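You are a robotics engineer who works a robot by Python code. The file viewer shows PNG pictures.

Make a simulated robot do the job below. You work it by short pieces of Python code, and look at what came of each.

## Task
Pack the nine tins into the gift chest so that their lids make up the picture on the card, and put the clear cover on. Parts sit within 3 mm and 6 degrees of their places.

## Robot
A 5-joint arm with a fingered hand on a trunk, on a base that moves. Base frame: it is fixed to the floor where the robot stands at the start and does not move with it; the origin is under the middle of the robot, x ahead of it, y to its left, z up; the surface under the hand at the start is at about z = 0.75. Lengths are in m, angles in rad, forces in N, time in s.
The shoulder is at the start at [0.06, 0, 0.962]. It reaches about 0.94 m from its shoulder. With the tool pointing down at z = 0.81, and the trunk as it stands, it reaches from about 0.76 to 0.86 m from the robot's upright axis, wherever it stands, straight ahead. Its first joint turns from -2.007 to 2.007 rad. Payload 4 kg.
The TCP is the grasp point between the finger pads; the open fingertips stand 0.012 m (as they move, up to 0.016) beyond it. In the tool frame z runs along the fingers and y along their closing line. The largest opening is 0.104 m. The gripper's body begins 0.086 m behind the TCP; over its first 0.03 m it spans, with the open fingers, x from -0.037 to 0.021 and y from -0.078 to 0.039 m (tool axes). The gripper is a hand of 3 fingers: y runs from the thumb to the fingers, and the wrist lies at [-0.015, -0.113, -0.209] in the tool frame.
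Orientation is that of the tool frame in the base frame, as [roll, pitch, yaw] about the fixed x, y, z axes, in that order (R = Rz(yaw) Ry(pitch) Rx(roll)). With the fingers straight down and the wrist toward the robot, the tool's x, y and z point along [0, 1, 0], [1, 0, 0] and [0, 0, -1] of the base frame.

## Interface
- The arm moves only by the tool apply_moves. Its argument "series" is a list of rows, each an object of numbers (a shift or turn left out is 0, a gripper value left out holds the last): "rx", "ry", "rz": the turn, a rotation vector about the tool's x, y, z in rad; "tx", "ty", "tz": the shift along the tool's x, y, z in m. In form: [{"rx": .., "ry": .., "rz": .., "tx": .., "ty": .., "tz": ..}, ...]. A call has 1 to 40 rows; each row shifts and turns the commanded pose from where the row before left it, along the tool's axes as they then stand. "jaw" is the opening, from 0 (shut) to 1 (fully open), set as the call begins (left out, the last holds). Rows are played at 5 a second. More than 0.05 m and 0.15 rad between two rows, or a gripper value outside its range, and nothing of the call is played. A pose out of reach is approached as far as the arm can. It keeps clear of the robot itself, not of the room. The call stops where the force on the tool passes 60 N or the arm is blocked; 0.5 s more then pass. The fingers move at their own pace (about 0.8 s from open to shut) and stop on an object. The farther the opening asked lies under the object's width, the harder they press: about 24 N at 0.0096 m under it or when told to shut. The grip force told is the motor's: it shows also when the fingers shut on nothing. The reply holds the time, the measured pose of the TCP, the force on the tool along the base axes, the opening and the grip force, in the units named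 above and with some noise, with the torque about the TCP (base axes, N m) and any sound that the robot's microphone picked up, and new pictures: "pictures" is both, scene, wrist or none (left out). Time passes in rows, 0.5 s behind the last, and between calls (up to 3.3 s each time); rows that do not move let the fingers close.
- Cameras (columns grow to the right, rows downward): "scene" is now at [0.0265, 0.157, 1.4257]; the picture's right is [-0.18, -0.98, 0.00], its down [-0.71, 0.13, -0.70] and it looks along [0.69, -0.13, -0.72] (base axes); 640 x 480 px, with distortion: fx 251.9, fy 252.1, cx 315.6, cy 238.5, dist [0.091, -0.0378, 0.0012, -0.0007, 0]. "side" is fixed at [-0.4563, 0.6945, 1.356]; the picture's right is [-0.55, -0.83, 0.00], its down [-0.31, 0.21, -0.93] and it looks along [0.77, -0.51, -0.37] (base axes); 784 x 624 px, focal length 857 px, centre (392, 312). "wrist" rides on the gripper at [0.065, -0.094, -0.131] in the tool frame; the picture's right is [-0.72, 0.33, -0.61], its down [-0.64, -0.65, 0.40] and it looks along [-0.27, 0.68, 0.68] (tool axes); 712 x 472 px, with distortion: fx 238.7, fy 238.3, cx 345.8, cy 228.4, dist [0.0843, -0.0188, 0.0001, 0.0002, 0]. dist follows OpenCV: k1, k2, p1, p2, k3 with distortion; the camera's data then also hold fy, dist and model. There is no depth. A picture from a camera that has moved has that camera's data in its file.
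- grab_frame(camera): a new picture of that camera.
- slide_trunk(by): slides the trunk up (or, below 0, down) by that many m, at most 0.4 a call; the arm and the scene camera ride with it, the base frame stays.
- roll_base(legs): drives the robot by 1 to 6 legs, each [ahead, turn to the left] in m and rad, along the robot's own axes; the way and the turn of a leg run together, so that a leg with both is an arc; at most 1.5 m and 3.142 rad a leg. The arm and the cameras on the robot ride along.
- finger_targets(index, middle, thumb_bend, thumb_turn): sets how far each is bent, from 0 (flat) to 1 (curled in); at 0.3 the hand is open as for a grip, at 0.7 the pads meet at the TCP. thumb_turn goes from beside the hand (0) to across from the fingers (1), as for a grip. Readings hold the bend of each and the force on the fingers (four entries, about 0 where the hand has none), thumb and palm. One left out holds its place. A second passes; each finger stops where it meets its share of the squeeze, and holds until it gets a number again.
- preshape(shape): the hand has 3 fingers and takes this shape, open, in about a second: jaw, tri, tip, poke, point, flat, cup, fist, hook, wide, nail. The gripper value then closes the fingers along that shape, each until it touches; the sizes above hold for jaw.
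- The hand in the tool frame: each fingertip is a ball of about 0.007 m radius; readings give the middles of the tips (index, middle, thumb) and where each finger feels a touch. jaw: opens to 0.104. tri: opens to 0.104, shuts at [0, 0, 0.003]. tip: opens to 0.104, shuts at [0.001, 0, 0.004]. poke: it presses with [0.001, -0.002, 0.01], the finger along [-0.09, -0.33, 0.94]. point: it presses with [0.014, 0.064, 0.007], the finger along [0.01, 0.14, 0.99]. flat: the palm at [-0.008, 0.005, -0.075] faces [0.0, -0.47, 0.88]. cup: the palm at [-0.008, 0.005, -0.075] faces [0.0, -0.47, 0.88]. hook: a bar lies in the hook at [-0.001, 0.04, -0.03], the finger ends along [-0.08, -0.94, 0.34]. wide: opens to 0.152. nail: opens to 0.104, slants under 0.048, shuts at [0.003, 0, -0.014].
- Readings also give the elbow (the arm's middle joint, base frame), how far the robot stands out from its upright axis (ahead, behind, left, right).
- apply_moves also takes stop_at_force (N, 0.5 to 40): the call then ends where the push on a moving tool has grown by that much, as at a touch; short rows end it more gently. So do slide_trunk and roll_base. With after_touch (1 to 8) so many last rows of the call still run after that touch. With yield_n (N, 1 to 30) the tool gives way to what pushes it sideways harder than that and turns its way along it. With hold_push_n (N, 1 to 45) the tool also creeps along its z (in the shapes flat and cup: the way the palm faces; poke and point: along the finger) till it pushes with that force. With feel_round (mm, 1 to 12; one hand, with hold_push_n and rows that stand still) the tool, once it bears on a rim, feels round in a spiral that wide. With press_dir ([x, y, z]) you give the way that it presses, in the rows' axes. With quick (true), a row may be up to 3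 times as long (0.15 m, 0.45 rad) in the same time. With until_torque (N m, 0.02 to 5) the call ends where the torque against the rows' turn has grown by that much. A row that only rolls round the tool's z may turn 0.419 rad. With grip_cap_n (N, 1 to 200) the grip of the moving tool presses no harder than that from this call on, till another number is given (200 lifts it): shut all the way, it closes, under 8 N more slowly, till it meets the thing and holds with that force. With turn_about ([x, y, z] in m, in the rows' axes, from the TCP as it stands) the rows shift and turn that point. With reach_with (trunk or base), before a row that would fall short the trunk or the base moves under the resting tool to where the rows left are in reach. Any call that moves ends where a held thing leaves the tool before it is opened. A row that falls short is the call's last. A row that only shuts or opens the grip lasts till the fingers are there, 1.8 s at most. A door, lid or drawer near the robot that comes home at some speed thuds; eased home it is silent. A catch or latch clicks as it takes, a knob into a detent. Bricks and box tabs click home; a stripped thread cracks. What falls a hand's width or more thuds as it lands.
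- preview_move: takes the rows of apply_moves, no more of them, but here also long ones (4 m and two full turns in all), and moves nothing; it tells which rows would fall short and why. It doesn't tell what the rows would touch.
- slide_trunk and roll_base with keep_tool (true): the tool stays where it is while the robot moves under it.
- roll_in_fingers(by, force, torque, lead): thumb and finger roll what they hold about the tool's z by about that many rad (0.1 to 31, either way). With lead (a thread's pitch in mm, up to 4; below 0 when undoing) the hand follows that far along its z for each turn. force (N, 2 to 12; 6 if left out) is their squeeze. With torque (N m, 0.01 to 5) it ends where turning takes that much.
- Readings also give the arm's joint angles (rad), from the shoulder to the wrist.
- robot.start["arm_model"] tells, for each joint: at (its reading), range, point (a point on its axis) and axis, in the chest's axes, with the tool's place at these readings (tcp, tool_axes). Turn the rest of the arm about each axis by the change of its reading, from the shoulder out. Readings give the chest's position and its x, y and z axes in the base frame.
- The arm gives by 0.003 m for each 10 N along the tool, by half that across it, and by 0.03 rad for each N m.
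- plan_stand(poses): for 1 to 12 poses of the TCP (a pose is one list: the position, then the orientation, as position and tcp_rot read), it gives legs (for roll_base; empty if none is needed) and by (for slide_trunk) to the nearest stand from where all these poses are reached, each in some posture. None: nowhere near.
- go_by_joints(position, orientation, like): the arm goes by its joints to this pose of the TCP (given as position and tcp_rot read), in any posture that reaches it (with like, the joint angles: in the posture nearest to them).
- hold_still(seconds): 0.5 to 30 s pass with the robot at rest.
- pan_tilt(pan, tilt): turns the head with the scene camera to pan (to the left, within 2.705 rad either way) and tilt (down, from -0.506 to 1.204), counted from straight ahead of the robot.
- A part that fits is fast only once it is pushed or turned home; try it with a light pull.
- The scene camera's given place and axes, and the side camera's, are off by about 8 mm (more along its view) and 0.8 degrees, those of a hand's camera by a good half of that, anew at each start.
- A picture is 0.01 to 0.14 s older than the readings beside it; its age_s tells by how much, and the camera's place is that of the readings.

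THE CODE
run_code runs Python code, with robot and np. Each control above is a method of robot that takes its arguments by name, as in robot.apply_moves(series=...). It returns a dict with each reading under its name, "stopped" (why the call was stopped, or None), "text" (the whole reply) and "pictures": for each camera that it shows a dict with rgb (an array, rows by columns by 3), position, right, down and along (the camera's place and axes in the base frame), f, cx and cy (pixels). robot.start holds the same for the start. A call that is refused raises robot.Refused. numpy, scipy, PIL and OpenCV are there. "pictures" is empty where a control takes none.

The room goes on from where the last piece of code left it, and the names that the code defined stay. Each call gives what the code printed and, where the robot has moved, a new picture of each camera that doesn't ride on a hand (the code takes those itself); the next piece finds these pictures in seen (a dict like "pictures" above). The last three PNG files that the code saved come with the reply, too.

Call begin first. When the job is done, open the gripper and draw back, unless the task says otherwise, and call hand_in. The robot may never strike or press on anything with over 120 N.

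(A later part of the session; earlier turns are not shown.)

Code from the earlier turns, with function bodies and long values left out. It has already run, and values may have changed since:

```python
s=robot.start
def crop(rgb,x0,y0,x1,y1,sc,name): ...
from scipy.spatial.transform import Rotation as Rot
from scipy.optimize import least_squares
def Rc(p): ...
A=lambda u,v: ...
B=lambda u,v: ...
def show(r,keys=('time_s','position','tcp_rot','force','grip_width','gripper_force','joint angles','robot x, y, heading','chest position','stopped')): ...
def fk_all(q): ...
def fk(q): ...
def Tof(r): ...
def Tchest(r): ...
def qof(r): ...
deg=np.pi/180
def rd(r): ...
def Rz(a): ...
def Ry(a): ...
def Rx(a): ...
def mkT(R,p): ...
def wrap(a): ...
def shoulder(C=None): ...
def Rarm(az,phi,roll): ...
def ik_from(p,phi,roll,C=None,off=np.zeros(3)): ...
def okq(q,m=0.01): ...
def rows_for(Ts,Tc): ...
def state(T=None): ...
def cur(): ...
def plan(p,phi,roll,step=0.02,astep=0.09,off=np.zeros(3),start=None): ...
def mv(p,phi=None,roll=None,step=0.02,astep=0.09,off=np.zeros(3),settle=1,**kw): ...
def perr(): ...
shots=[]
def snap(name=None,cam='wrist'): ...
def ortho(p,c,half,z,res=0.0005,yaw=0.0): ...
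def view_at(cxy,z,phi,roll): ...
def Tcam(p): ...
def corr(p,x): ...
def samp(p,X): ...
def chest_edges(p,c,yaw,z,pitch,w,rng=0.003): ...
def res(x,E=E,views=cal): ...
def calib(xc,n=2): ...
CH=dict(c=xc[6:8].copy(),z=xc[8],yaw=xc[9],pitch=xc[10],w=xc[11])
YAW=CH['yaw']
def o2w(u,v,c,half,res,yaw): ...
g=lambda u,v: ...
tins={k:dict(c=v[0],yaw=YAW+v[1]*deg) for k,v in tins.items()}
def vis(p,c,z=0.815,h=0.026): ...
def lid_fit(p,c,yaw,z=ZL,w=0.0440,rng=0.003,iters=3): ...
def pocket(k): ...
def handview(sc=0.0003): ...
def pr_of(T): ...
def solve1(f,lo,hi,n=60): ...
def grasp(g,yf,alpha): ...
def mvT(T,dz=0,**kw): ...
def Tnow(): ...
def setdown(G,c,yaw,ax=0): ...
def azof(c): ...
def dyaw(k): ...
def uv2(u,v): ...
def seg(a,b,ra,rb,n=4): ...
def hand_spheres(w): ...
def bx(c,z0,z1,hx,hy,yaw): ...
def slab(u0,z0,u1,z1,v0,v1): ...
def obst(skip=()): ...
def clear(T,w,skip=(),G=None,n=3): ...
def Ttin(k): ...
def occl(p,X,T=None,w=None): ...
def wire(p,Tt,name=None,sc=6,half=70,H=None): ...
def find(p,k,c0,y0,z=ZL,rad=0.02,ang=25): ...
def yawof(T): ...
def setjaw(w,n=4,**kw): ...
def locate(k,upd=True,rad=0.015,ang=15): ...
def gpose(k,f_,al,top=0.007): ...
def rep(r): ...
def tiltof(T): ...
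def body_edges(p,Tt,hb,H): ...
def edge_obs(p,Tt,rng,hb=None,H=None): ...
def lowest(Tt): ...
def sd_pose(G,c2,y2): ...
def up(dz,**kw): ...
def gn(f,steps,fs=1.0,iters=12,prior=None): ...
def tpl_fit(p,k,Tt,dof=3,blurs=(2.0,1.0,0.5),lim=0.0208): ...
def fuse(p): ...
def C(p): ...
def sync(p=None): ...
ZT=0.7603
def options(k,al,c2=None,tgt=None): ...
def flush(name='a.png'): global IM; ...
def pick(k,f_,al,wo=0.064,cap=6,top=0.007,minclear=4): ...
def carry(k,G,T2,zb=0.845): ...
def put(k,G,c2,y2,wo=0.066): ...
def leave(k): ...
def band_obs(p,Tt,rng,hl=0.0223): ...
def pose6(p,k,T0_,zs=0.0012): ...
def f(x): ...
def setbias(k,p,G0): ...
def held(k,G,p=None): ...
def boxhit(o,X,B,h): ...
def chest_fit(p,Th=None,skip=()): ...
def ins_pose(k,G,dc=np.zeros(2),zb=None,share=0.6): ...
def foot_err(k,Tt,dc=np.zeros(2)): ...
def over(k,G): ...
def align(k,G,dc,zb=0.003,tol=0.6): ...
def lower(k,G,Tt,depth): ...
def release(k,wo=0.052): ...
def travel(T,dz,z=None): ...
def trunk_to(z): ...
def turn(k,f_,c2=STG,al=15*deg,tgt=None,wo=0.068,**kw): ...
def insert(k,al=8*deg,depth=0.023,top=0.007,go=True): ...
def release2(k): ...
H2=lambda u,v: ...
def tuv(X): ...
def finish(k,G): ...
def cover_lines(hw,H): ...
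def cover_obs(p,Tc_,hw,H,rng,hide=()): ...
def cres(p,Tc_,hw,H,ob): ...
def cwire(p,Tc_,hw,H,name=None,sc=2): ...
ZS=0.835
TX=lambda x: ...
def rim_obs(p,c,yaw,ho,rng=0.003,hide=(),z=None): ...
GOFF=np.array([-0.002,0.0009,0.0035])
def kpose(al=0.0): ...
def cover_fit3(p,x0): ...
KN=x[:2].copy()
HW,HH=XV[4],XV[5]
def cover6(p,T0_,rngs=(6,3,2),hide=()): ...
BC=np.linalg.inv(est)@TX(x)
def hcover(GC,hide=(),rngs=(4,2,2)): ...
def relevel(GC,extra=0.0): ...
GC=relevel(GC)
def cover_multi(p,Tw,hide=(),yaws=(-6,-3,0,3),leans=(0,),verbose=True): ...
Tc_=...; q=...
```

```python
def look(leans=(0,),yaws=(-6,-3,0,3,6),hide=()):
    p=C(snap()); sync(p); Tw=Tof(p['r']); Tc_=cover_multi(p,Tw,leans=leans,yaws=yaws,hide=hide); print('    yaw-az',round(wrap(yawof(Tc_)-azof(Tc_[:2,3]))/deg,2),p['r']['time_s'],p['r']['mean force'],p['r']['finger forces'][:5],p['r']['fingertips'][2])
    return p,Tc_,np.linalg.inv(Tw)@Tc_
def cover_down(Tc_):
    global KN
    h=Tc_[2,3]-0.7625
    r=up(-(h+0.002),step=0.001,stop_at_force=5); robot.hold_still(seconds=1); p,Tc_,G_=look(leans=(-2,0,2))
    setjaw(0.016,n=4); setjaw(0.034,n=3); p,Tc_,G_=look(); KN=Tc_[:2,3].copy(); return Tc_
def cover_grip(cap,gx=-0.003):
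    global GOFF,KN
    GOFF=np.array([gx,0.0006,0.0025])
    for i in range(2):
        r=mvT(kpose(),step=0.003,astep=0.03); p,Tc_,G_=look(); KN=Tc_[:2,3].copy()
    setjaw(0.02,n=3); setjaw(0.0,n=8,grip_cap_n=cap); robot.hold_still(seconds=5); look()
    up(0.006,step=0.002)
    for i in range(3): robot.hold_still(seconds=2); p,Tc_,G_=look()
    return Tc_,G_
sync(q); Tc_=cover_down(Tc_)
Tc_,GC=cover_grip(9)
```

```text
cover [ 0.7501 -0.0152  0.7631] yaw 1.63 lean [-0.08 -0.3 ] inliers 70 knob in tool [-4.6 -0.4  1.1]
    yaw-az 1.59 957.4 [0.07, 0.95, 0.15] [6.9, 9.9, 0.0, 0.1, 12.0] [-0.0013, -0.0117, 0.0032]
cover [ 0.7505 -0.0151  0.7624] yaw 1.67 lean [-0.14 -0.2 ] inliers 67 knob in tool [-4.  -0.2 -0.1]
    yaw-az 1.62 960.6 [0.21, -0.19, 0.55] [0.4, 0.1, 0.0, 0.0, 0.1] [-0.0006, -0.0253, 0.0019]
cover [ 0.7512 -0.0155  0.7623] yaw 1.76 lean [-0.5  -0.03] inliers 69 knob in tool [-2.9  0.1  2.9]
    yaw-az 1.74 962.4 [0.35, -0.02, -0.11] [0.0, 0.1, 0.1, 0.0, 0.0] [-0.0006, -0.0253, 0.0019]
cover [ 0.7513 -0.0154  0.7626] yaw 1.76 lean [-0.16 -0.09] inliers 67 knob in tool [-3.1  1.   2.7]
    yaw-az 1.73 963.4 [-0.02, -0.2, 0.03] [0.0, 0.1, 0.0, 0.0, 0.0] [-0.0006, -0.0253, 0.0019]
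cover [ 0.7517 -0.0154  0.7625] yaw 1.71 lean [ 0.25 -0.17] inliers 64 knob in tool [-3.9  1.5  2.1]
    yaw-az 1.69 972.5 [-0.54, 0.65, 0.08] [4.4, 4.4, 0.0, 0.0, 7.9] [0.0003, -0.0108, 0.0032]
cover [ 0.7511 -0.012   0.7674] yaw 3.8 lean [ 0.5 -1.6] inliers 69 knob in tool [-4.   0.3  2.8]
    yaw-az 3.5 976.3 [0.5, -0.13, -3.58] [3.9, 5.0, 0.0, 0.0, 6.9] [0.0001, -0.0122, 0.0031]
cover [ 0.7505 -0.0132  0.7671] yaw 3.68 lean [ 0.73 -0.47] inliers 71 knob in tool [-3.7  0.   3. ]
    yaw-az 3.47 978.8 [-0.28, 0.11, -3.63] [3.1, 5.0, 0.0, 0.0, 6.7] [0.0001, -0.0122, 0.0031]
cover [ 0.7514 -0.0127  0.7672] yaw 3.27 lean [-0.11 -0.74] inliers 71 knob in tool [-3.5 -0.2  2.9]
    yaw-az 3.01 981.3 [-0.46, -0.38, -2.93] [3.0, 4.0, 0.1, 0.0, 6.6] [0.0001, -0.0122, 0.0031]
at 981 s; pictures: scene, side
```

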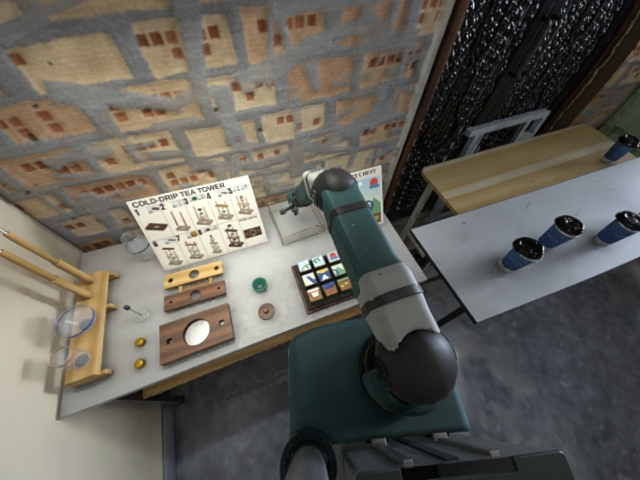

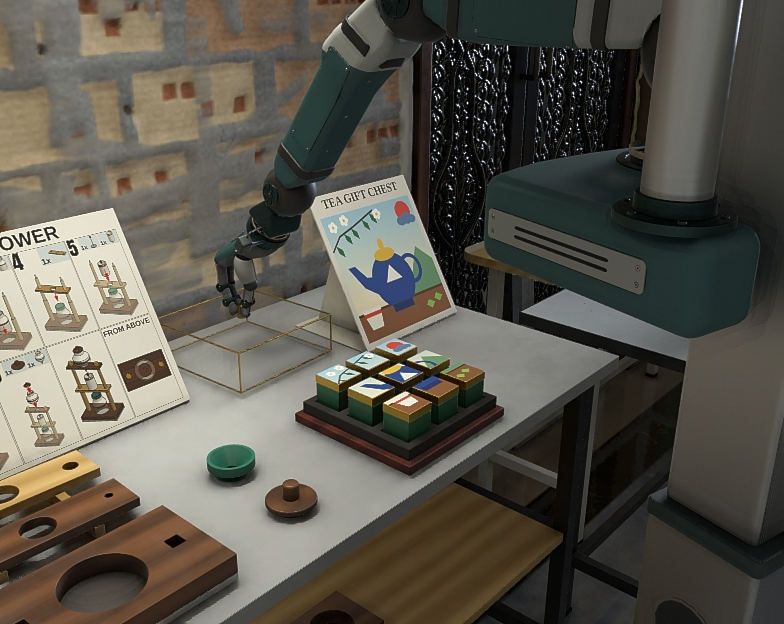

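```python
for dt in (0.5,0.7,1.1,2,3,3):
    robot.hold_still(seconds=dt); p,Tc_,GC=look(yaws=(0,3,6))
```

```text
cover [ 0.7515 -0.0125  0.7672] yaw 3.36 lean [-0.14 -0.88] inliers 73 knob in tool [-3.5 -0.2  2.9]
    yaw-az 3.09 982.4 [0.07, 0.37, -3.23] [3.0, 4.2, 0.1, 0.0, 6.6] [0.0001, -0.0122, 0.0031]
cover [ 0.7515 -0.0125  0.7672] yaw 3.37 lean [-0.13 -0.88] inliers 71 knob in tool [-3.6 -0.2  2.9]
    yaw-az 3.1 983.6 [0.16, -0.16, -3.45] [3.0, 4.1, 0.0, 0.0, 6.6] [0.0001, -0.0122, 0.0031]
cover [ 0.7534 -0.0126  0.7668] yaw -1.78 lean [-0.36 -0.41] inliers 68 knob in tool [-3.   1.5  3.2]
    yaw-az -2.04 985.2 [0.01, 0.15, -3.87] [3.6, 3.8, 0.1, 0.1, 6.8] [0.0013, -0.0111, 0.0028]
cover [ 0.753  -0.0131  0.7671] yaw -1.0 lean [-0.86 -0.23] inliers 68 knob in tool [-3.3  0.4  3. ]
    yaw-az -1.22 987.7 [0.11, -0.24, -4.02] [3.0, 4.4, 0.1, 0.0, 6.8] [0.0013, -0.0111, 0.0028]
cover [ 0.7505 -0.0121  0.7674] yaw 4.29 lean [ 1.63 -1.53] inliers 71 knob in tool [-4.   1.2  2.7]
    yaw-az 3.99 991.2 [-0.12, 0.01, -3.64] [3.2, 5.3, 0.0, 0.0, 7.1] [0.0003, -0.0106, 0.0018]
cover [ 0.7507 -0.012   0.7672] yaw 3.28 lean [ 0.65 -1.44] inliers 69 knob in tool [-3.7  0.1  2.9]
    yaw-az 2.96 994.7 [-0.39, 0.31, -3.7] [3.4, 4.8, 0.1, 0.0, 6.4] [0.0003, -0.0106, 0.0018]
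at 995 s; pictures: scene, side
```

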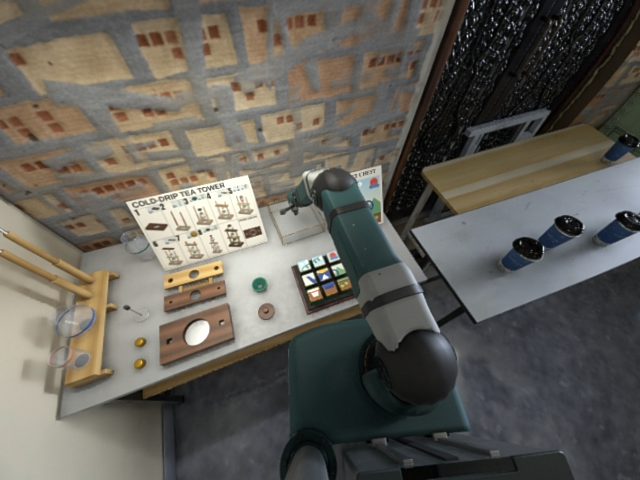

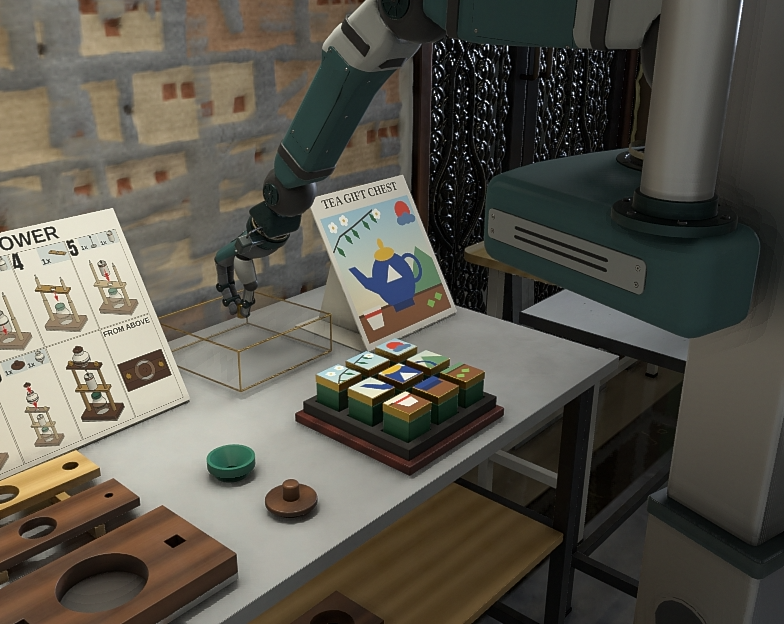

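```python
r=up(-(Tc_[2,3]-0.7625+0.0005),step=0.001,stop_at_force=4); p,Tc_,GC=look()
setjaw(0.0,n=8,grip_cap_n=200); robot.hold_still(seconds=4); p,Tc_,GC=look(); print(p['r']['fingertips'],p['r']['gripper_force'])
up(0.006,step=0.002)
for dt in (1,1,2,2,2,3,3):
    robot.hold_still(seconds=dt); p,Tc_,GC=look(yaws=(-8,-4,0,4,8))
print(p['r']['text'])
```

```text
cover [ 0.751  -0.0144  0.7631] yaw 3.26 lean [-0.28 -0.05] inliers 67 knob in tool [-3.8  0.1  2.8]
    yaw-az 3.15 996.8 [0.34, 0.02, -3.63] [3.3, 5.0, 0.1, 0.0, 6.5] [0.0003, -0.0106, 0.0018]
cover [ 0.7539 -0.0158  0.763 ] yaw -11.63 lean [-0.16 -0.12] inliers 74 knob in tool [-5.2  2.8  2.7]
    yaw-az -11.62 1003.0 [-0.03, -0.11, -3.12] [0.1, 17.6, 0.1, 0.0, 22.9] [0.0, -0.0067, 0.0021]
[[0.0079, 0.0003, 0.0009], [-0.014, 0.0124, 0.0044], [0.0, -0.0067, 0.0021]] 23.6
cover [ 0.7486 -0.0182  0.7683] yaw 2.46 lean [2.67 0.09] inliers 73 knob in tool [-6.6  2.3  3.2]
    yaw-az 2.67 1005.9 [0.03, 0.04, -3.72] [0.1, 19.5, 0.1, 0.0, 22.6] [-0.0031, -0.0078, 0.0025]
cover [ 0.7484 -0.0183  0.7684] yaw 2.88 lean [ 2.85 -0.  ] inliers 70 knob in tool [-6.8  2.5  3.1]
    yaw-az 3.1 1007.4 [0.13, 0.22, -3.27] [0.0, 19.6, 0.0, 0.1, 22.8] [-0.0031, -0.0078, 0.0025]
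cover [ 0.7488 -0.0192  0.7682] yaw 6.85 lean [2.45 0.3 ] inliers 68 knob in tool [-7.2  2.3  3.4]
    yaw-az 7.14 1009.9 [-0.12, 0.31, -3.39] [0.1, 19.1, 0.0, 0.1, 21.5] [-0.0038, -0.0081, 0.0027]
cover [ 0.7492 -0.019   0.768 ] yaw 7.26 lean [2.85 0.27] inliers 62 knob in tool [-7.2  3.2  3.5]
    yaw-az 7.54 1012.5 [0.03, 0.01, -3.78] [0.0, 18.5, 0.1, 0.1, 21.0] [-0.0038, -0.0081, 0.0027]
cover [ 0.7493 -0.0166  0.7677] yaw 16.75 lean [2.34 1.09] inliers 41 knob in tool [-3.5  2.6  3.8]
    yaw-az 16.82 1015.0 [0.2, -0.14, -3.89] [0.0, 16.7, 0.1, 0.0, 22.0] [-0.0039, -0.0096, 0.0029]
cover [ 0.7495 -0.0106  0.7696] yaw 9.19 lean [1.83 0.89] inliers 47 knob in tool [2.3 2.1 1.8]
    yaw-az 8.77 1018.5 [-0.17, -0.12, -3.54] [0.0, 16.0, 0.0, 0.0, 25.6] [-0.0021, -0.0092, 0.0027]
cover [ 0.7511 -0.0144  0.7673] yaw 7.27 lean [ 1.07 -1.19] inliers 66 knob in tool [-4.3  2.7  4.2]
    yaw-az 7.16 1022.0 [-0.21, -0.15, -3.31] [0.0, 15.9, 0.1, 0.0, 26.4] [-0.0014, -0.008, 0.0026]
time_s: 1022.0
position: [0.7275, 0.1839, 0.8476]
tcp_rot: [-3.139, 0.013, 1.835]
force: [0.2, 0.3, -3.3]
mean force: [-0.21, -0.15, -3.31]
torque: [0.02, 0.04, -0.02]
grip_width: 0.0027
gripper_force: 24.7
shape: jaw
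bend: [0.74, 0.65, 0.7, 1.0]
finger forces: [0.0, 15.9, 0.1, 0.0, 26.4, 0.0]
fingertips: [[0.0066, -0.0042, -0.0006], [-0.0107, 0.0141, 0.0051], [-0.0014, -0.008, 0.0026]]
touch: [-, [-0.0092, 0.0093, 0.0047], [-0.0005, -0.0046, 0.0021]]
joint angles: [-0.248, 1.36, 0.0, 1.152, 0.0, -0.012, -0.019]
elbow: [0.3903, 0.083, 1.3231]
trunk travel left (down, up): [-0.8, 0.19]
robot x, y, heading: [0.0026, -0.0038, -0.0]
stands out: [0.783, 0.286, 0.326, 0.326]
chest position: [0.0006, -0.0, 1.2869]
chest axes: [[1.0, 0.0, -0.0004], [0.0, 1.0, -0.0002], [0.0004, 0.0002, 1.0]]
head pan, tilt: [-0.098, 1.0]
at 1022 s; pictures: scene, side
```

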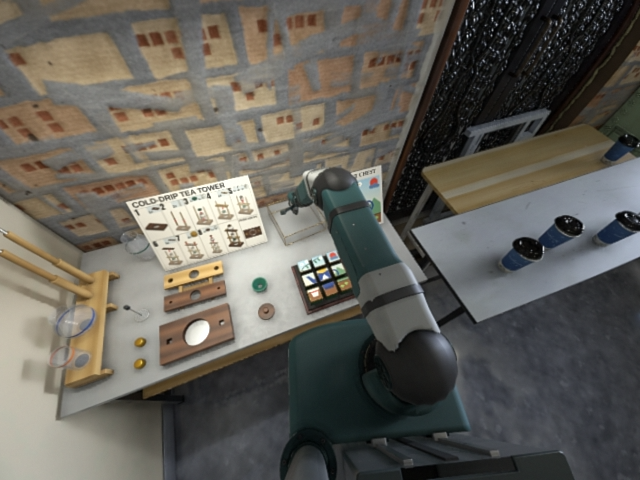

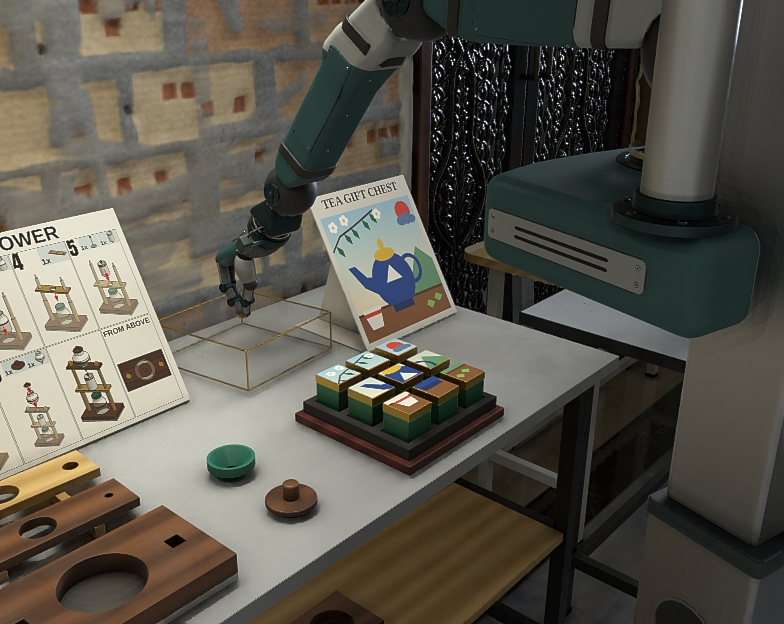

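```python
def look(leans=(0,),yaws=(-6,-3,0,3,6),hide=(),quiet=False):
    p=C(snap()); sync(p); Tw=Tof(p['r']); Tc_=cover_multi(p,Tw,leans=leans,yaws=yaws,hide=hide,verbose=False); G_=np.linalg.inv(Tw)@Tc_; n=Rz(-YAW)@Tc_[:3,2]; r=p['r']
    print(f"t {r['time_s']} at {tuv(Tc_[:3,3])} yaw {wrap(yawof(Tc_)-YAW)/deg:.2f} y-az {wrap(yawof(Tc_)-azof(Tc_[:2,3]))/deg:.2f} lean {np.round(n[:2]/deg,1)} knob {np.round((G_@[0,0,0.0765,1])[:3]*1000,1)} F {r['mean force']} ff {[r['finger forces'][i] for i in (0,1,4)]} thumb {r['fingertips'][2]}")
    return p,Tc_,G_
r=up(-(Tc_[2,3]-0.7625+0.002),step=0.001,stop_at_force=5)
setjaw(0.016,n=5,grip_cap_n=9); setjaw(0.034,n=4)
p,Tc_,GC=look(yaws=(-8,-4,0,4,8,12,16)); KN=Tc_[:2,3].copy(); cwire(p,Tc_,HW,HH,'a.png')
crop(np.hstack([s['pictures']['side']['rgb'][160:420,130:480],robot.grab_frame(camera='side')['pictures']['side']['rgb'][160:420,130:480]]),0,0,700,260,2.2,'b.png')
```

```text
STOPPED stopped in row 8: the force on the tool changed by as much as was asked; the commanded pose now lies on the row's line, as far along as the tool got
t 1028.2 at [ 0.7512 -0.0175  0.7628] yaw 7.22 y-az 7.36 lean [-0.6 -0.1] knob [-5.5  0.3  3.7] F [0.33, -0.25, 0.29] ff [0.0, 0.0, 0.0] thumb [-0.0001, -0.0246, 0.0023]
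at 1028 s; pictures: scene, side, a.png, b.png
```

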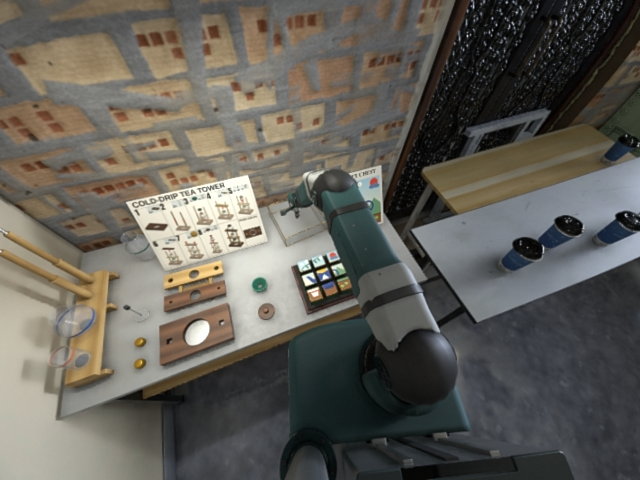

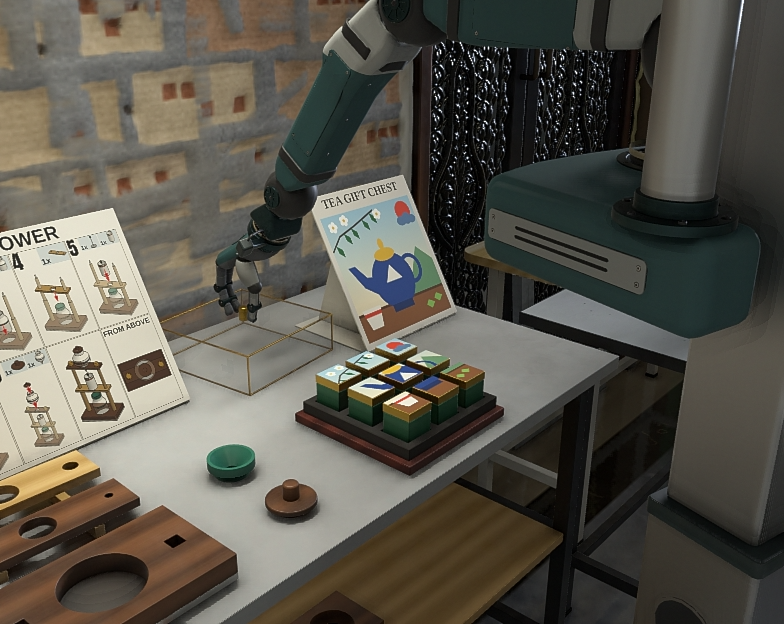

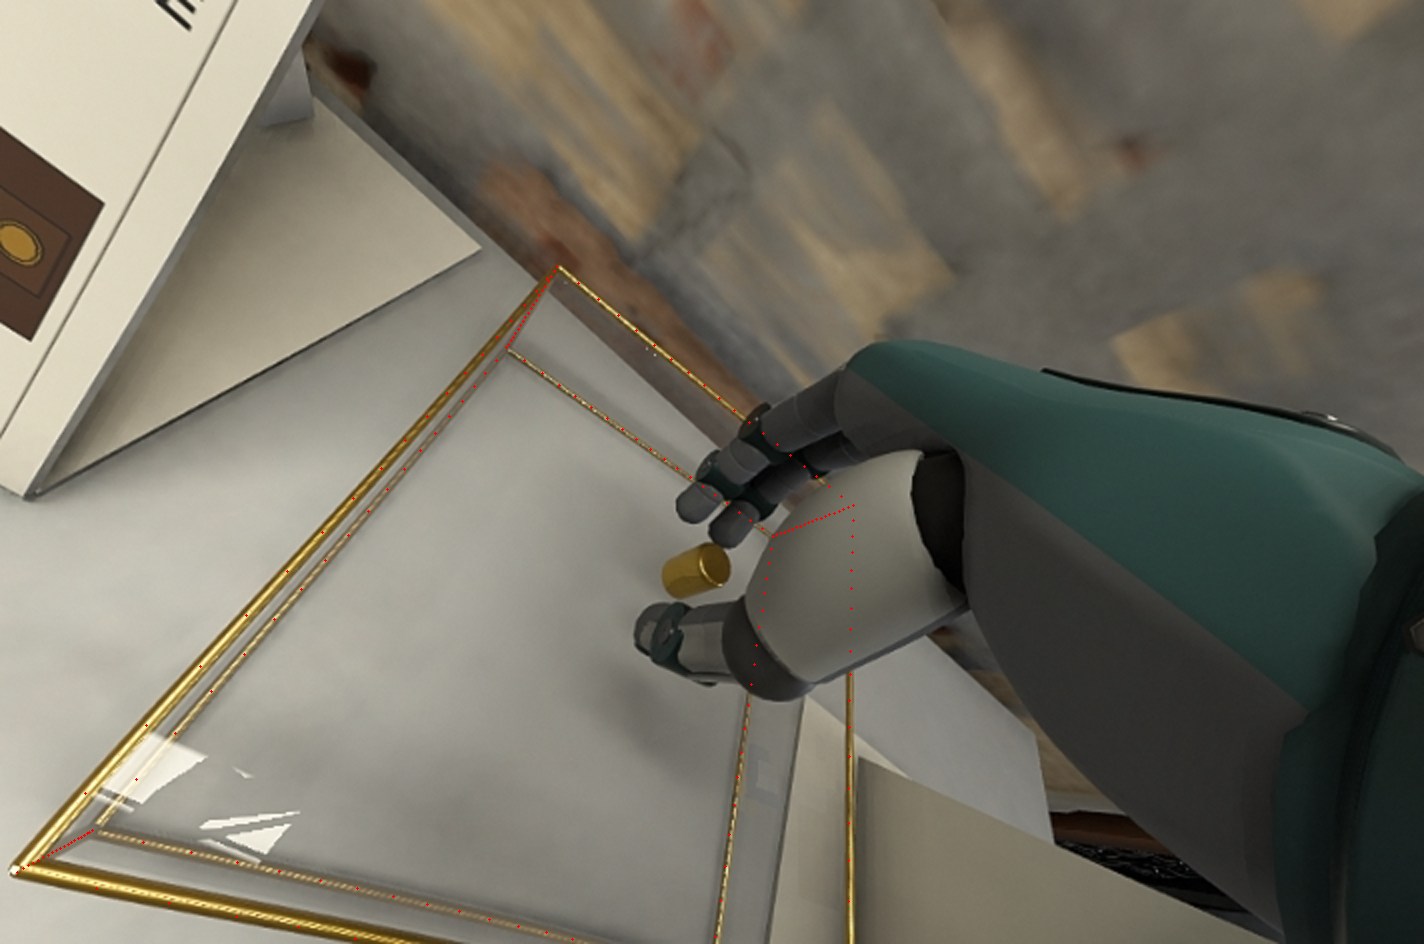

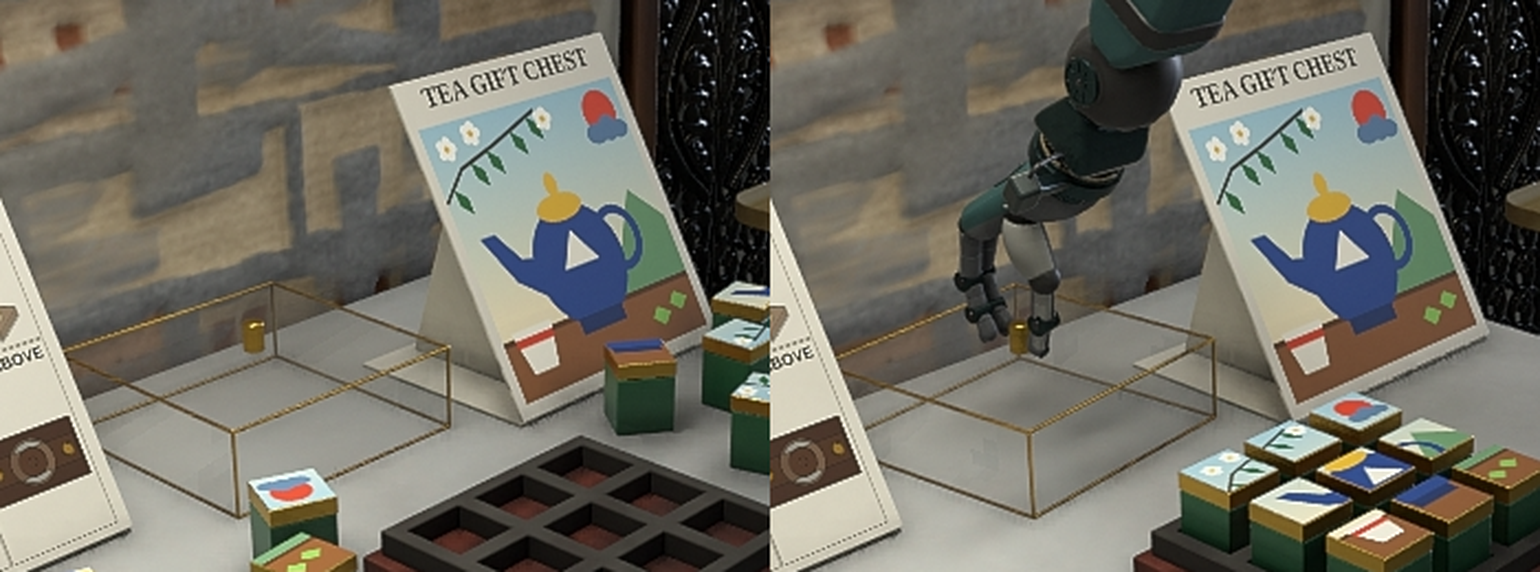

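```python
YW=(0,4,8,12)
def grip_only(cap,gx=-0.0025,gz=0.0015,yaws=YW,wait=3):
    global GOFF,KN
    GOFF=np.array([gx,0.0006,gz])
    for i in range(2):
        r=mvT(kpose(),step=0.003,astep=0.03); p,Tc_,G_=look(yaws=yaws); KN=Tc_[:2,3].copy()
    setjaw(0.02,n=3); setjaw(0.0,n=8,grip_cap_n=cap); robot.hold_still(seconds=wait); return look(yaws=yaws)
p,Tc_,GC=grip_only(10); print(p['r']['bend'],p['r']['fingertips'])
r=rd(robot.finger_targets(thumb_turn=1.0)); print(r['text'])
p,Tc_,GC=look(yaws=YW)
up(0.005,step=0.002)
for dt in (1,1,2,2,2,3,3,3):
    robot.hold_still(seconds=dt); p,Tc_,GC=look(yaws=YW)
print(p['r']['text'])
```

```text
t 1029.7 at [ 0.7518 -0.0173  0.7631] yaw 7.15 y-az 7.28 lean [-0.3 -0.2] knob [-2.7  0.4  1.1] F [-0.11, -0.28, -0.12] ff [0.1, 0.0, 0.0] thumb [-0.0001, -0.0246, 0.0023]
t 1030.8 at [ 0.7517 -0.0176  0.763 ] yaw 7.14 y-az 7.29 lean [-0.1 -0.1] knob [-2.5 -0.7  0.8] F [-0.26, -0.3, -0.16] ff [0.0, 0.0, 0.0] thumb [-0.0001, -0.0246, 0.0023]
t 1037.7 at [ 0.7513 -0.0177  0.7629] yaw 7.14 y-az 7.30 lean [-0.6 -0. ] knob [-2.7 -1.8  1.2] F [0.84, 0.56, 0.79] ff [3.6, 4.2, 5.8] thumb [-0.0006, -0.0121, 0.0032]
[0.68, 0.68, 0.66, 1.0] [[0.0059, 0.0104, 0.0038], [-0.0108, 0.01, 0.0041], [-0.0006, -0.0121, 0.0032]]
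time_s: 1038.6
position: [0.7295, 0.1814, 0.8396]
tcp_rot: [3.14, 0.015, 1.831]
force: [0.0, 1.1, 0.0]
mean force: [0.99, 0.87, 0.25]
torque: [0.04, 0.0, 0.0]
grip_width: 0.0084
gripper_force: 7.3
shape: fingers
bend: [0.68, 0.68, 0.66, 1.0]
finger forces: [3.5, 4.7, 0.1, 0.0, 6.7, 0.1]
fingertips: [[0.0059, 0.0104, 0.0038], [-0.0108, 0.01, 0.0041], [-0.0006, -0.0121, 0.0032]]
touch: [[0.0013, 0.0058, 0.0048], [-0.0079, 0.0059, 0.0042], [-0.0022, -0.0082, 0.0024]]
joint angles: [-0.244, 1.386, 0.0, 1.126, 0.0, -0.019, -0.021]
elbow: [0.3903, 0.0821, 1.3127]
trunk travel left (down, up): [-0.8, 0.19]
robot x, y, heading: [0.0026, -0.0038, -0.0]
stands out: [0.783, 0.286, 0.326, 0.326]
chest position: [0.0002, -0.0, 1.2869]
chest axes: [[1.0, 0.0, -0.0001], [0.0, 1.0, -0.0002], [0.0001, 0.0002, 1.0]]
head pan, tilt: [-0.098, 1.0]
t 1039.1 at [ 0.7515 -0.0176  0.7629] yaw 7.15 y-az 7.31 lean [-0.2 -0.1] knob [-2.9 -1.1  0.9] F [0.54, 1.34, 0.66] ff [3.3, 4.8, 6.7] thumb [-0.0006, -0.0121, 0.0032]
t 1041.5 at [ 0.7494 -0.0178  0.7661] yaw 7.05 y-az 7.22 lean [0.2 0.4] knob [-3.  -1.7  1.5] F [0.16, 0.15, -3.4] ff [2.9, 4.4, 6.3] thumb [-0.0006, -0.0121, 0.0032]
t 1043.0 at [ 0.7496 -0.0177  0.7662] yaw 7.01 y-az 7.17 lean [0.5 0.3] knob [-3.  -1.2  1.5] F [-0.1, -0.21, -3.65] ff [2.8, 4.4, 6.5] thumb [-0.0006, -0.0121, 0.0032]
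t 1045.5 at [ 0.7495 -0.0177  0.7661] yaw 7.02 y-az 7.18 lean [0.5 0.4] knob [-3.  -1.2  1.5] F [0.02, -0.16, -3.64] ff [2.8, 4.5, 6.4] thumb [-0.0006, -0.0121, 0.0032]
t 1048.0 at [ 0.7495 -0.0177  0.7661] yaw 7.01 y-az 7.17 lean [0.5 0.4] knob [-3.  -1.2  1.5] F [-0.38, -0.05, -3.8] ff [2.9, 4.5, 6.4] thumb [-0.0006, -0.0121, 0.0032]
t 1050.6 at [ 0.7495 -0.0177  0.7661] yaw 7.01 y-az 7.17 lean [0.5 0.4] knob [-3.  -1.2  1.5] F [-0.02, 0.07, -3.85] ff [2.7, 4.4, 6.4] thumb [-0.0006, -0.0121, 0.0032]
t 1054.1 at [ 0.7495 -0.0177  0.7661] yaw 7.02 y-az 7.18 lean [0.5 0.4] knob [-3.  -1.2  1.5] F [0.39, -0.11, -3.79] ff [2.9, 4.5, 6.4] thumb [-0.0006, -0.0121, 0.0032]
t 1057.6 at [ 0.7494 -0.0177  0.7661] yaw 7.05 y-az 7.22 lean [0.2 0.4] knob [-3.  -1.7  1.5] F [0.34, -0.16, -3.42] ff [2.8, 4.5, 6.4] thumb [-0.0006, -0.0121, 0.0032]
t 1061.1 at [ 0.7494 -0.0177  0.7661] yaw 7.05 y-az 7.22 lean [0.2 0.4] knob [-3.  -1.7  1.5] F [0.27, -0.05, -4.02] ff [2.8, 4.5, 6.3] thumb [-0.0006, -0.0121, 0.0032]
time_s: 1061.1
position: [0.7293, 0.182, 0.8441]
tcp_rot: [3.137, 0.014, 1.829]
force: [0.4, -0.7, -4.1]
mean force: [0.27, -0.05, -4.02]
torque: [-0.02, 0.02, -0.01]
grip_width: 0.0085
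gripper_force: 6.6
shape: fingers
bend: [0.68, 0.68, 0.66, 1.0]
finger forces: [2.8, 4.5, 0.0, 0.1, 6.3, 0.0]
fingertips: [[0.0065, 0.0087, 0.0039], [-0.0108, 0.01, 0.0041], [-0.0006, -0.0121, 0.0032]]
touch: [[0.001, 0.0057, 0.0039], [-0.0072, 0.006, 0.0044], [-0.0028, -0.0083, 0.003]]
joint angles: [-0.244, 1.372, 0.0, 1.14, 0.0, -0.021, -0.021]
elbow: [0.3887, 0.0791, 1.3208]
trunk travel left (down, up): [-0.8, 0.19]
robot x, y, heading: [0.0026, -0.0038, -0.0]
stands out: [0.782, 0.286, 0.326, 0.326]
chest position: [0.0006, -0.0, 1.2869]
chest axes: [[1.0, 0.0, -0.0004], [0.0, 1.0, -0.0002], [0.0004, 0.0002, 1.0]]
head pan, tilt: [-0.098, 1.0]
at 1061 s; pictures: scene, side
```

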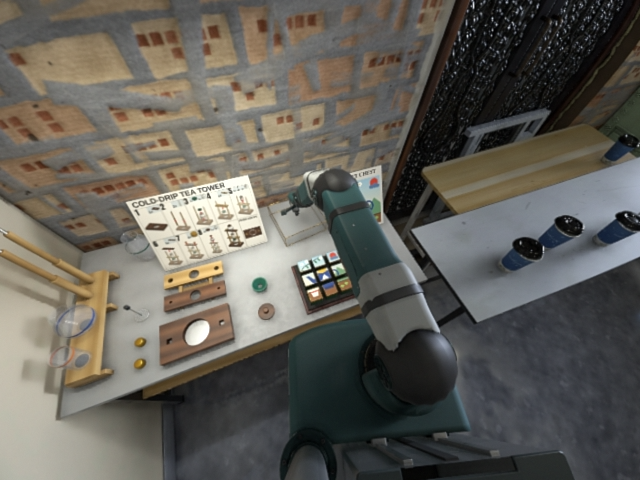

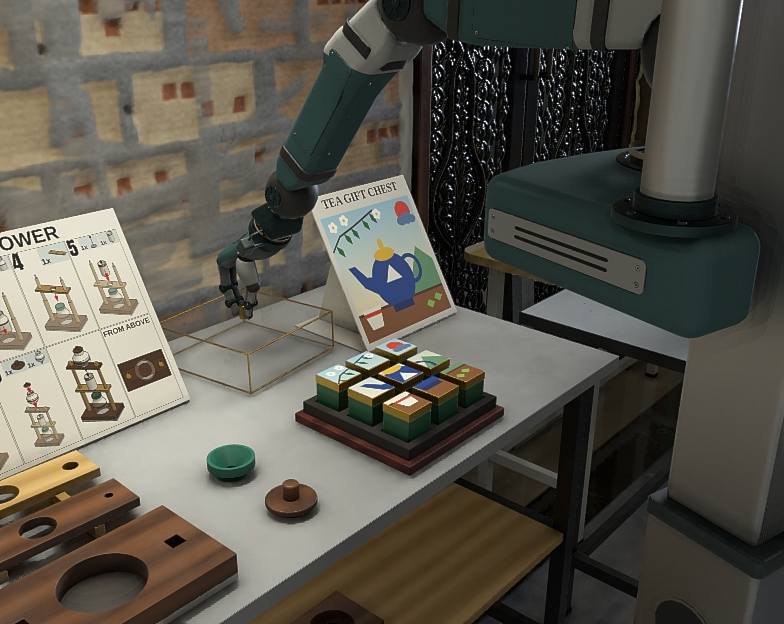

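```python
def twist_down(GC,Tc_):
    global KN
    c=uv2(0.750,-0.017); y2=azof(c)+wrap(YAW-azof(CH['c']))
    T2,e=setdown(GC,np.r_[c,0.7628],y2,ax=y2); print('lean',e/deg,'want y-az',wrap(YAW-azof(CH['c']))/deg)
    h=0.1*abs(np.sin(e))+0.004
    up(max(0,0.7628+h-Tc_[2,3]),step=0.002)
    r=mvT(T2,dz=h,astep=0.01,step=0.002); p,Tc_,G_=look(leans=(-3,0,3),yaws=(-3,0,3,6))
    r=up(-(h+0.001),step=0.001,stop_at_force=5); robot.hold_still(seconds=0.5); p,Tc_,G_=look(leans=(-3,0,3),yaws=(-3,0,3,6))
    setjaw(0.016,n=5); setjaw(0.034,n=4); p,Tc_,G_=look(yaws=(-3,0,3,6)); KN=Tc_[:2,3].copy()
def regrip():
    YW=(-3,0,3,6); p,Tc_,G_=grip_only(10,yaws=YW); print(p['r']['fingertips'])
    r=rd(robot.finger_targets(thumb_turn=1.0)); p,Tc_,G_=look(yaws=YW)
    up(0.006,step=0.002)
    for dt in (1,2,3): robot.hold_still(seconds=dt); p,Tc_,G_=look(yaws=YW)
    T2,e=setdown(G_,np.r_[CH['c'],CH['z']],YAW,ax=YAW); print('lean needed at the chest',e/deg)
    return Tc_,G_
twist_down(GC,Tc_); Tc_,GC=regrip()
```

```text
lean 3.5054926577227303 want y-az 1.50368481989076
t 1065.6 at [ 0.749  -0.0188  0.7728] yaw 1.64 y-az 1.90 lean [ 0.6 -2.5] knob [-3.1 -1.4  1.5] F [-0.55, -0.41, -3.38] ff [2.8, 4.7, 6.3] thumb [-0.0006, -0.0121, 0.0032]
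t 1069.4 at [ 0.7511 -0.022   0.763 ] yaw 2.09 y-az 2.61 lean [-0.4 -0.2] knob [-3.1 -1.6  1.6] F [0.15, -0.41, -3.2] ff [2.6, 4.9, 6.4] thumb [-0.0006, -0.0121, 0.0032]
t 1073.2 at [ 0.7512 -0.0221  0.763 ] yaw 2.06 y-az 2.59 lean [-0.3 -0.2] knob [-3.3 -1.7  2.1] F [-0.19, -0.25, -0.16] ff [0.0, 0.0, 0.1] thumb [-0.0007, -0.0249, 0.0027]
t 1074.9 at [ 0.7518 -0.0226  0.7618] yaw 2.05 y-az 2.62 lean [ 0.1 -0.1] knob [-2.7  1.5  0.5] F [0.07, 0.4, -0.45] ff [0.0, 0.1, 0.1] thumb [-0.0007, -0.0249, 0.0027]
t 1076.2 at [ 0.7494 -0.0224  0.7631] yaw 2.09 y-az 2.65 lean [-0.1 -0.2] knob [-2.8 -0.4  2.2] F [-0.38, 0.11, -0.33] ff [0.0, 0.0, 0.0] thumb [-0.0007, -0.0249, 0.0027]
t 1083.3 at [ 0.7505 -0.0229  0.763 ] yaw 2.05 y-az 2.65 lean [-0.1 -0.2] knob [-3.2  0.7  2. ] F [-0.14, -0.27, 0.25] ff [2.9, 3.7, 6.0] thumb [0.0001, -0.0121, 0.0033]
[[0.006, 0.0119, 0.003], [-0.0099, 0.0136, 0.0029], [0.0001, -0.0121, 0.0033]]
t 1084.8 at [ 0.7504 -0.023   0.763 ] yaw 2.10 y-az 2.69 lean [-0.4 -0.1] knob [-3.1  0.3  2. ] F [-0.55, -0.55, 0.15] ff [3.1, 4.1, 6.5] thumb [-0.0005, -0.0105, 0.0029]
t 1087.7 at [ 0.7527 -0.0219  0.7689] yaw 1.32 y-az 1.83 lean [-0.7 -1.2] knob [-3.   0.9  2.4] F [-0.37, 0.27, -3.55] ff [3.3, 3.6, 5.8] thumb [-0.0005, -0.0105, 0.0029]
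t 1090.2 at [ 0.7527 -0.0219  0.769 ] yaw 1.32 y-az 1.83 lean [-0.6 -1.3] knob [-3.1  0.9  2.4] F [0.12, 0.16, -3.67] ff [3.4, 3.6, 5.8] thumb [-0.0005, -0.0105, 0.0029]
t 1093.7 at [ 0.7527 -0.0218  0.769 ] yaw 1.32 y-az 1.82 lean [-0.6 -1.3] knob [-3.1  1.   2.3] F [-0.12, 0.05, -3.76] ff [3.3, 3.6, 5.8] thumb [-0.0005, -0.0105, 0.0029]
lean needed at the chest 0.9156075729108472
at 1094 s; pictures: scene, side
```

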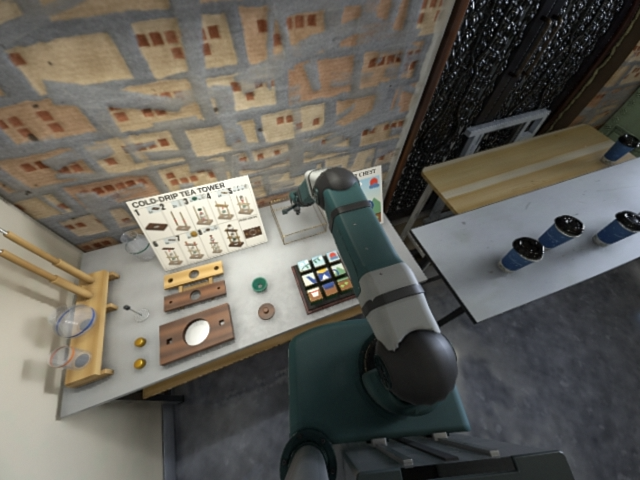

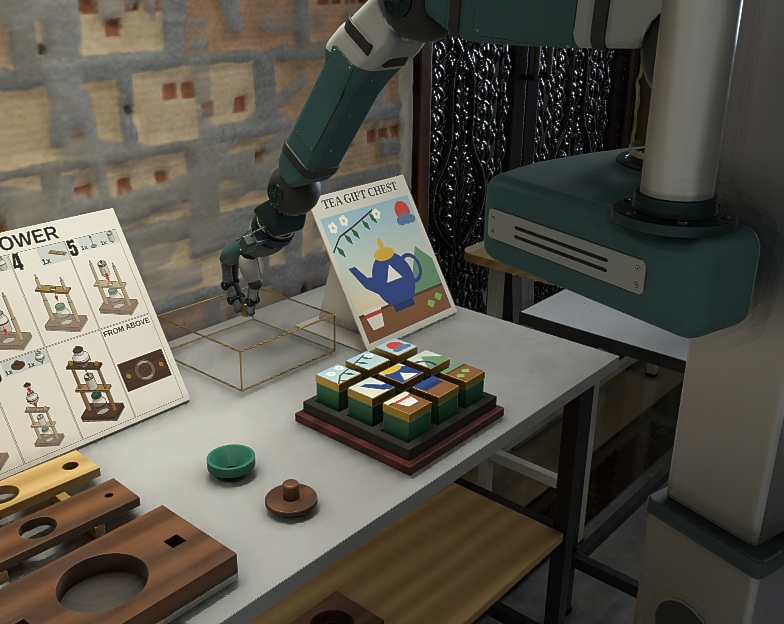

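```python
r=up(0.852-Tc_[2,3],step=0.007); assert not r['stopped']
p,Tc_,GC=look(yaws=(-2,1,4),leans=(0,1.3))
T2,e=setdown(GC,np.r_[CH['c'],0.852],YAW,ax=YAW); print(e/deg)
r=mvT(T2,step=0.009,astep=0.02); assert not r['stopped']; robot.hold_still(seconds=1)
TINB=[bx(pocket(k_),ZT,ZS,0.0245,0.0245,YAW) for k_ in tins]
p,Tc_,G_=look(yaws=(-2,0,2),leans=(0,1),hide=TINB); print(tuv(np.r_[CH['c'],CH['z']]), (np.linalg.inv(GC)@G_)[:3,3]*1000, Rot.from_matrix((np.linalg.inv(GC)@G_)[:3,:3]).as_rotvec()/deg)
cwire(p,Tc_,HW,HH,'a.png')
```

```text
t 1097.0 at [ 0.7539 -0.0208  0.8493] yaw 1.10 y-az 1.53 lean [-0.3 -1.5] knob [-3.   1.3  2.7] F [0.15, 0.16, -3.33] ff [3.1, 3.7, 5.7] thumb [0.001, -0.011, 0.003]
0.9291995900857991
t 1106.3 at [ 0.4276 -0.0252  0.8528] yaw -0.24 y-az 1.22 lean [-0.1 -1.2] knob [-3.   1.8  3.2] F [0.18, 0.24, -3.48] ff [2.8, 3.8, 5.4] thumb [0.001, -0.011, 0.003]
[ 0.4279 -0.0254  0.7935] [ 0.406   0.7065 -0.4867] [ 0.5073  0.0569 -0.1931]
at 1106 s; pictures: scene, side, a.png
```

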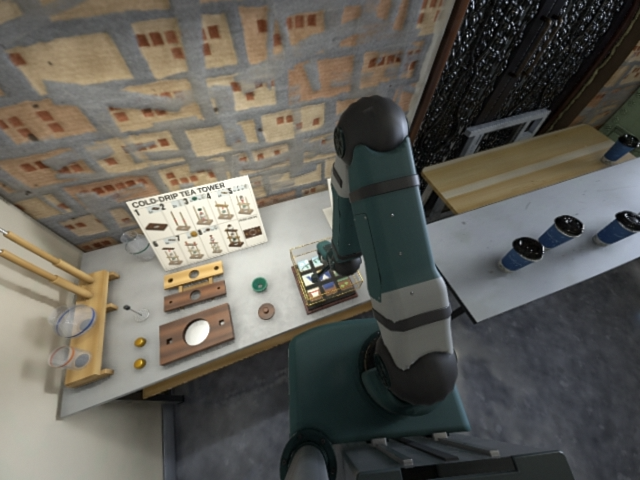

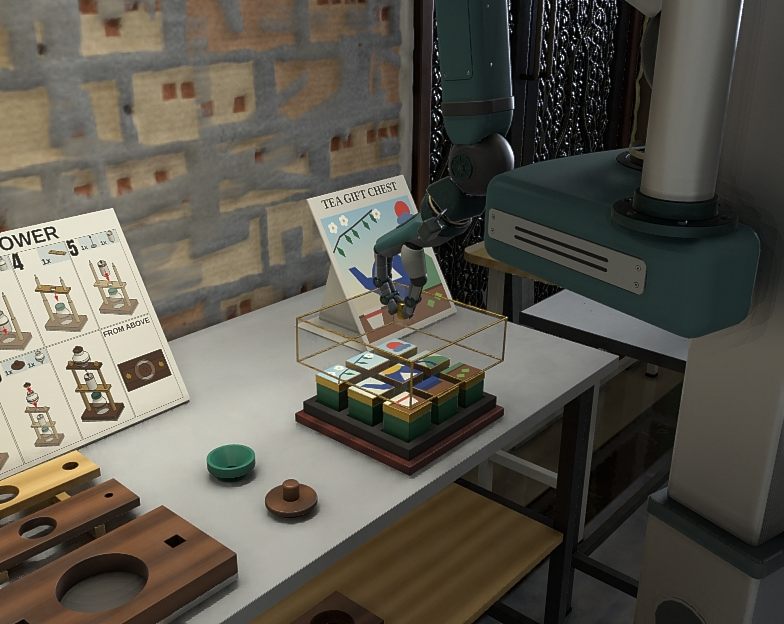

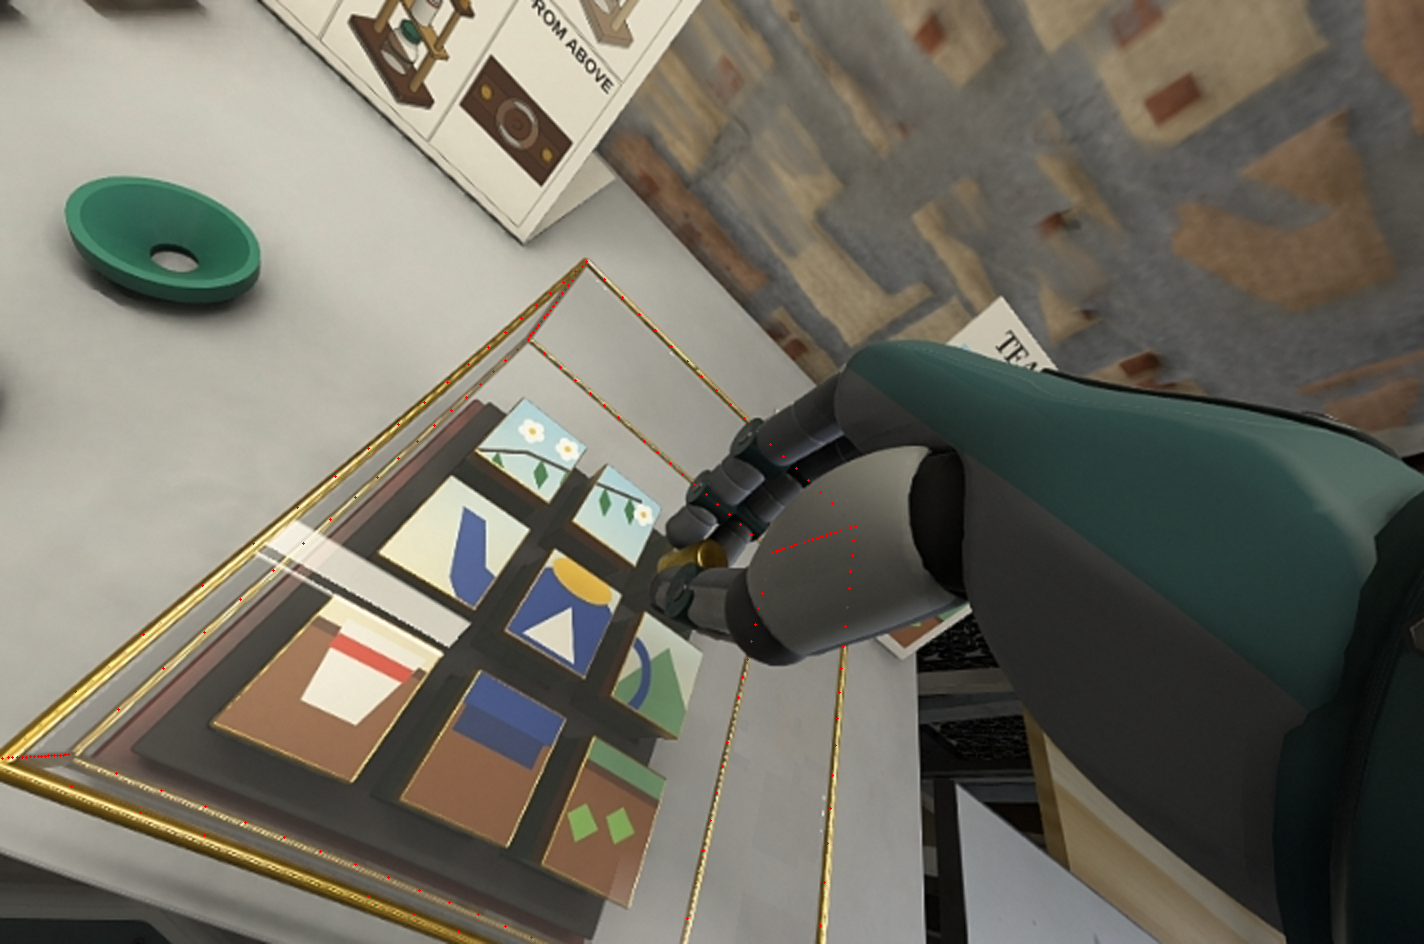

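```python
def rim_fit(p,Tc_=None):
    hide=list(TINB)
    o=rim_obs(p,CH['c'],YAW,0.0962,rng=0.0025,hide=hide); vals={}
    for ax,sg,X,face in o:
        L=(X-CH['c'])@Rz(YAW)[:2,:2]; vals.setdefault((ax,sg),[]).append((round(L[1-ax]*1000),round((L[ax]-sg*0.0962)*1000,1)))
    for k_,v in vals.items(): print('rim',k_,[(int(a),float(b)) for a,b in v])
rim_fit(p); GC=G_
T2,e=setdown(GC,np.r_[CH['c'],0.820],YAW,ax=YAW); r=mvT(T2,step=0.004,stop_at_force=2.5); assert not r['stopped']
p,Tc_,G_=look(yaws=(-1,0,1),leans=(1,),hide=TINB); rim_fit(p)
T2,e=setdown(G_,np.r_[CH['c'],0.801],YAW,ax=YAW); r=mvT(T2,step=0.003,stop_at_force=2.5); assert not r['stopped']
p,Tc_,G_=look(yaws=(-1,0,1),leans=(1,),hide=TINB); cwire(p,Tc_,HW,HH,'a.png')
crop(robot.grab_frame(camera='side')['pictures']['side']['rgb'],280,300,520,490,5,'b.png')
```

```text
rim (0, -1) [(14, -1.0), (43, 1.5), (57, 1.5), (85, -0.8)]
rim (1, 1) [(-85, 0.9), (-71, 1.0), (-57, 1.0), (-43, 0.9), (-28, 1.0), (-14, 1.0), (0, 0.9), (14, 0.9), (28, 1.0), (42, 1.1), (57, 0.9), (71, 0.8), (85, 0.8)]
t 1109.2 at [ 0.4271 -0.0247  0.82  ] yaw -0.07 y-az 1.32 lean [ 0.  -1.9] knob [-3.2  1.8  3.2] F [0.24, 0.22, -4.01] ff [2.8, 3.9, 5.3] thumb [0.001, -0.011, 0.003]
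rim (0, -1) [(14, -0.9), (43, 1.4), (57, 1.5), (85, -0.9)]
rim (1, 1) [(-85, -0.5), (-71, -0.5), (-57, -0.5), (-43, -0.4), (-28, -0.5), (-14, -0.5), (0, -0.3), (14, -0.4), (28, -0.3), (43, -0.2), (57, -0.3), (71, -0.3), (85, -0.4)]
t 1111.5 at [ 0.4283 -0.0248  0.801 ] yaw -0.00 y-az 1.38 lean [ 0.1 -1.4] knob [-3.2  1.8  3.5] F [-0.19, -0.1, -3.59] ff [2.6, 3.8, 5.3] thumb [0.001, -0.011, 0.003]
at 1112 s; pictures: scene, side, a.png, b.png
```

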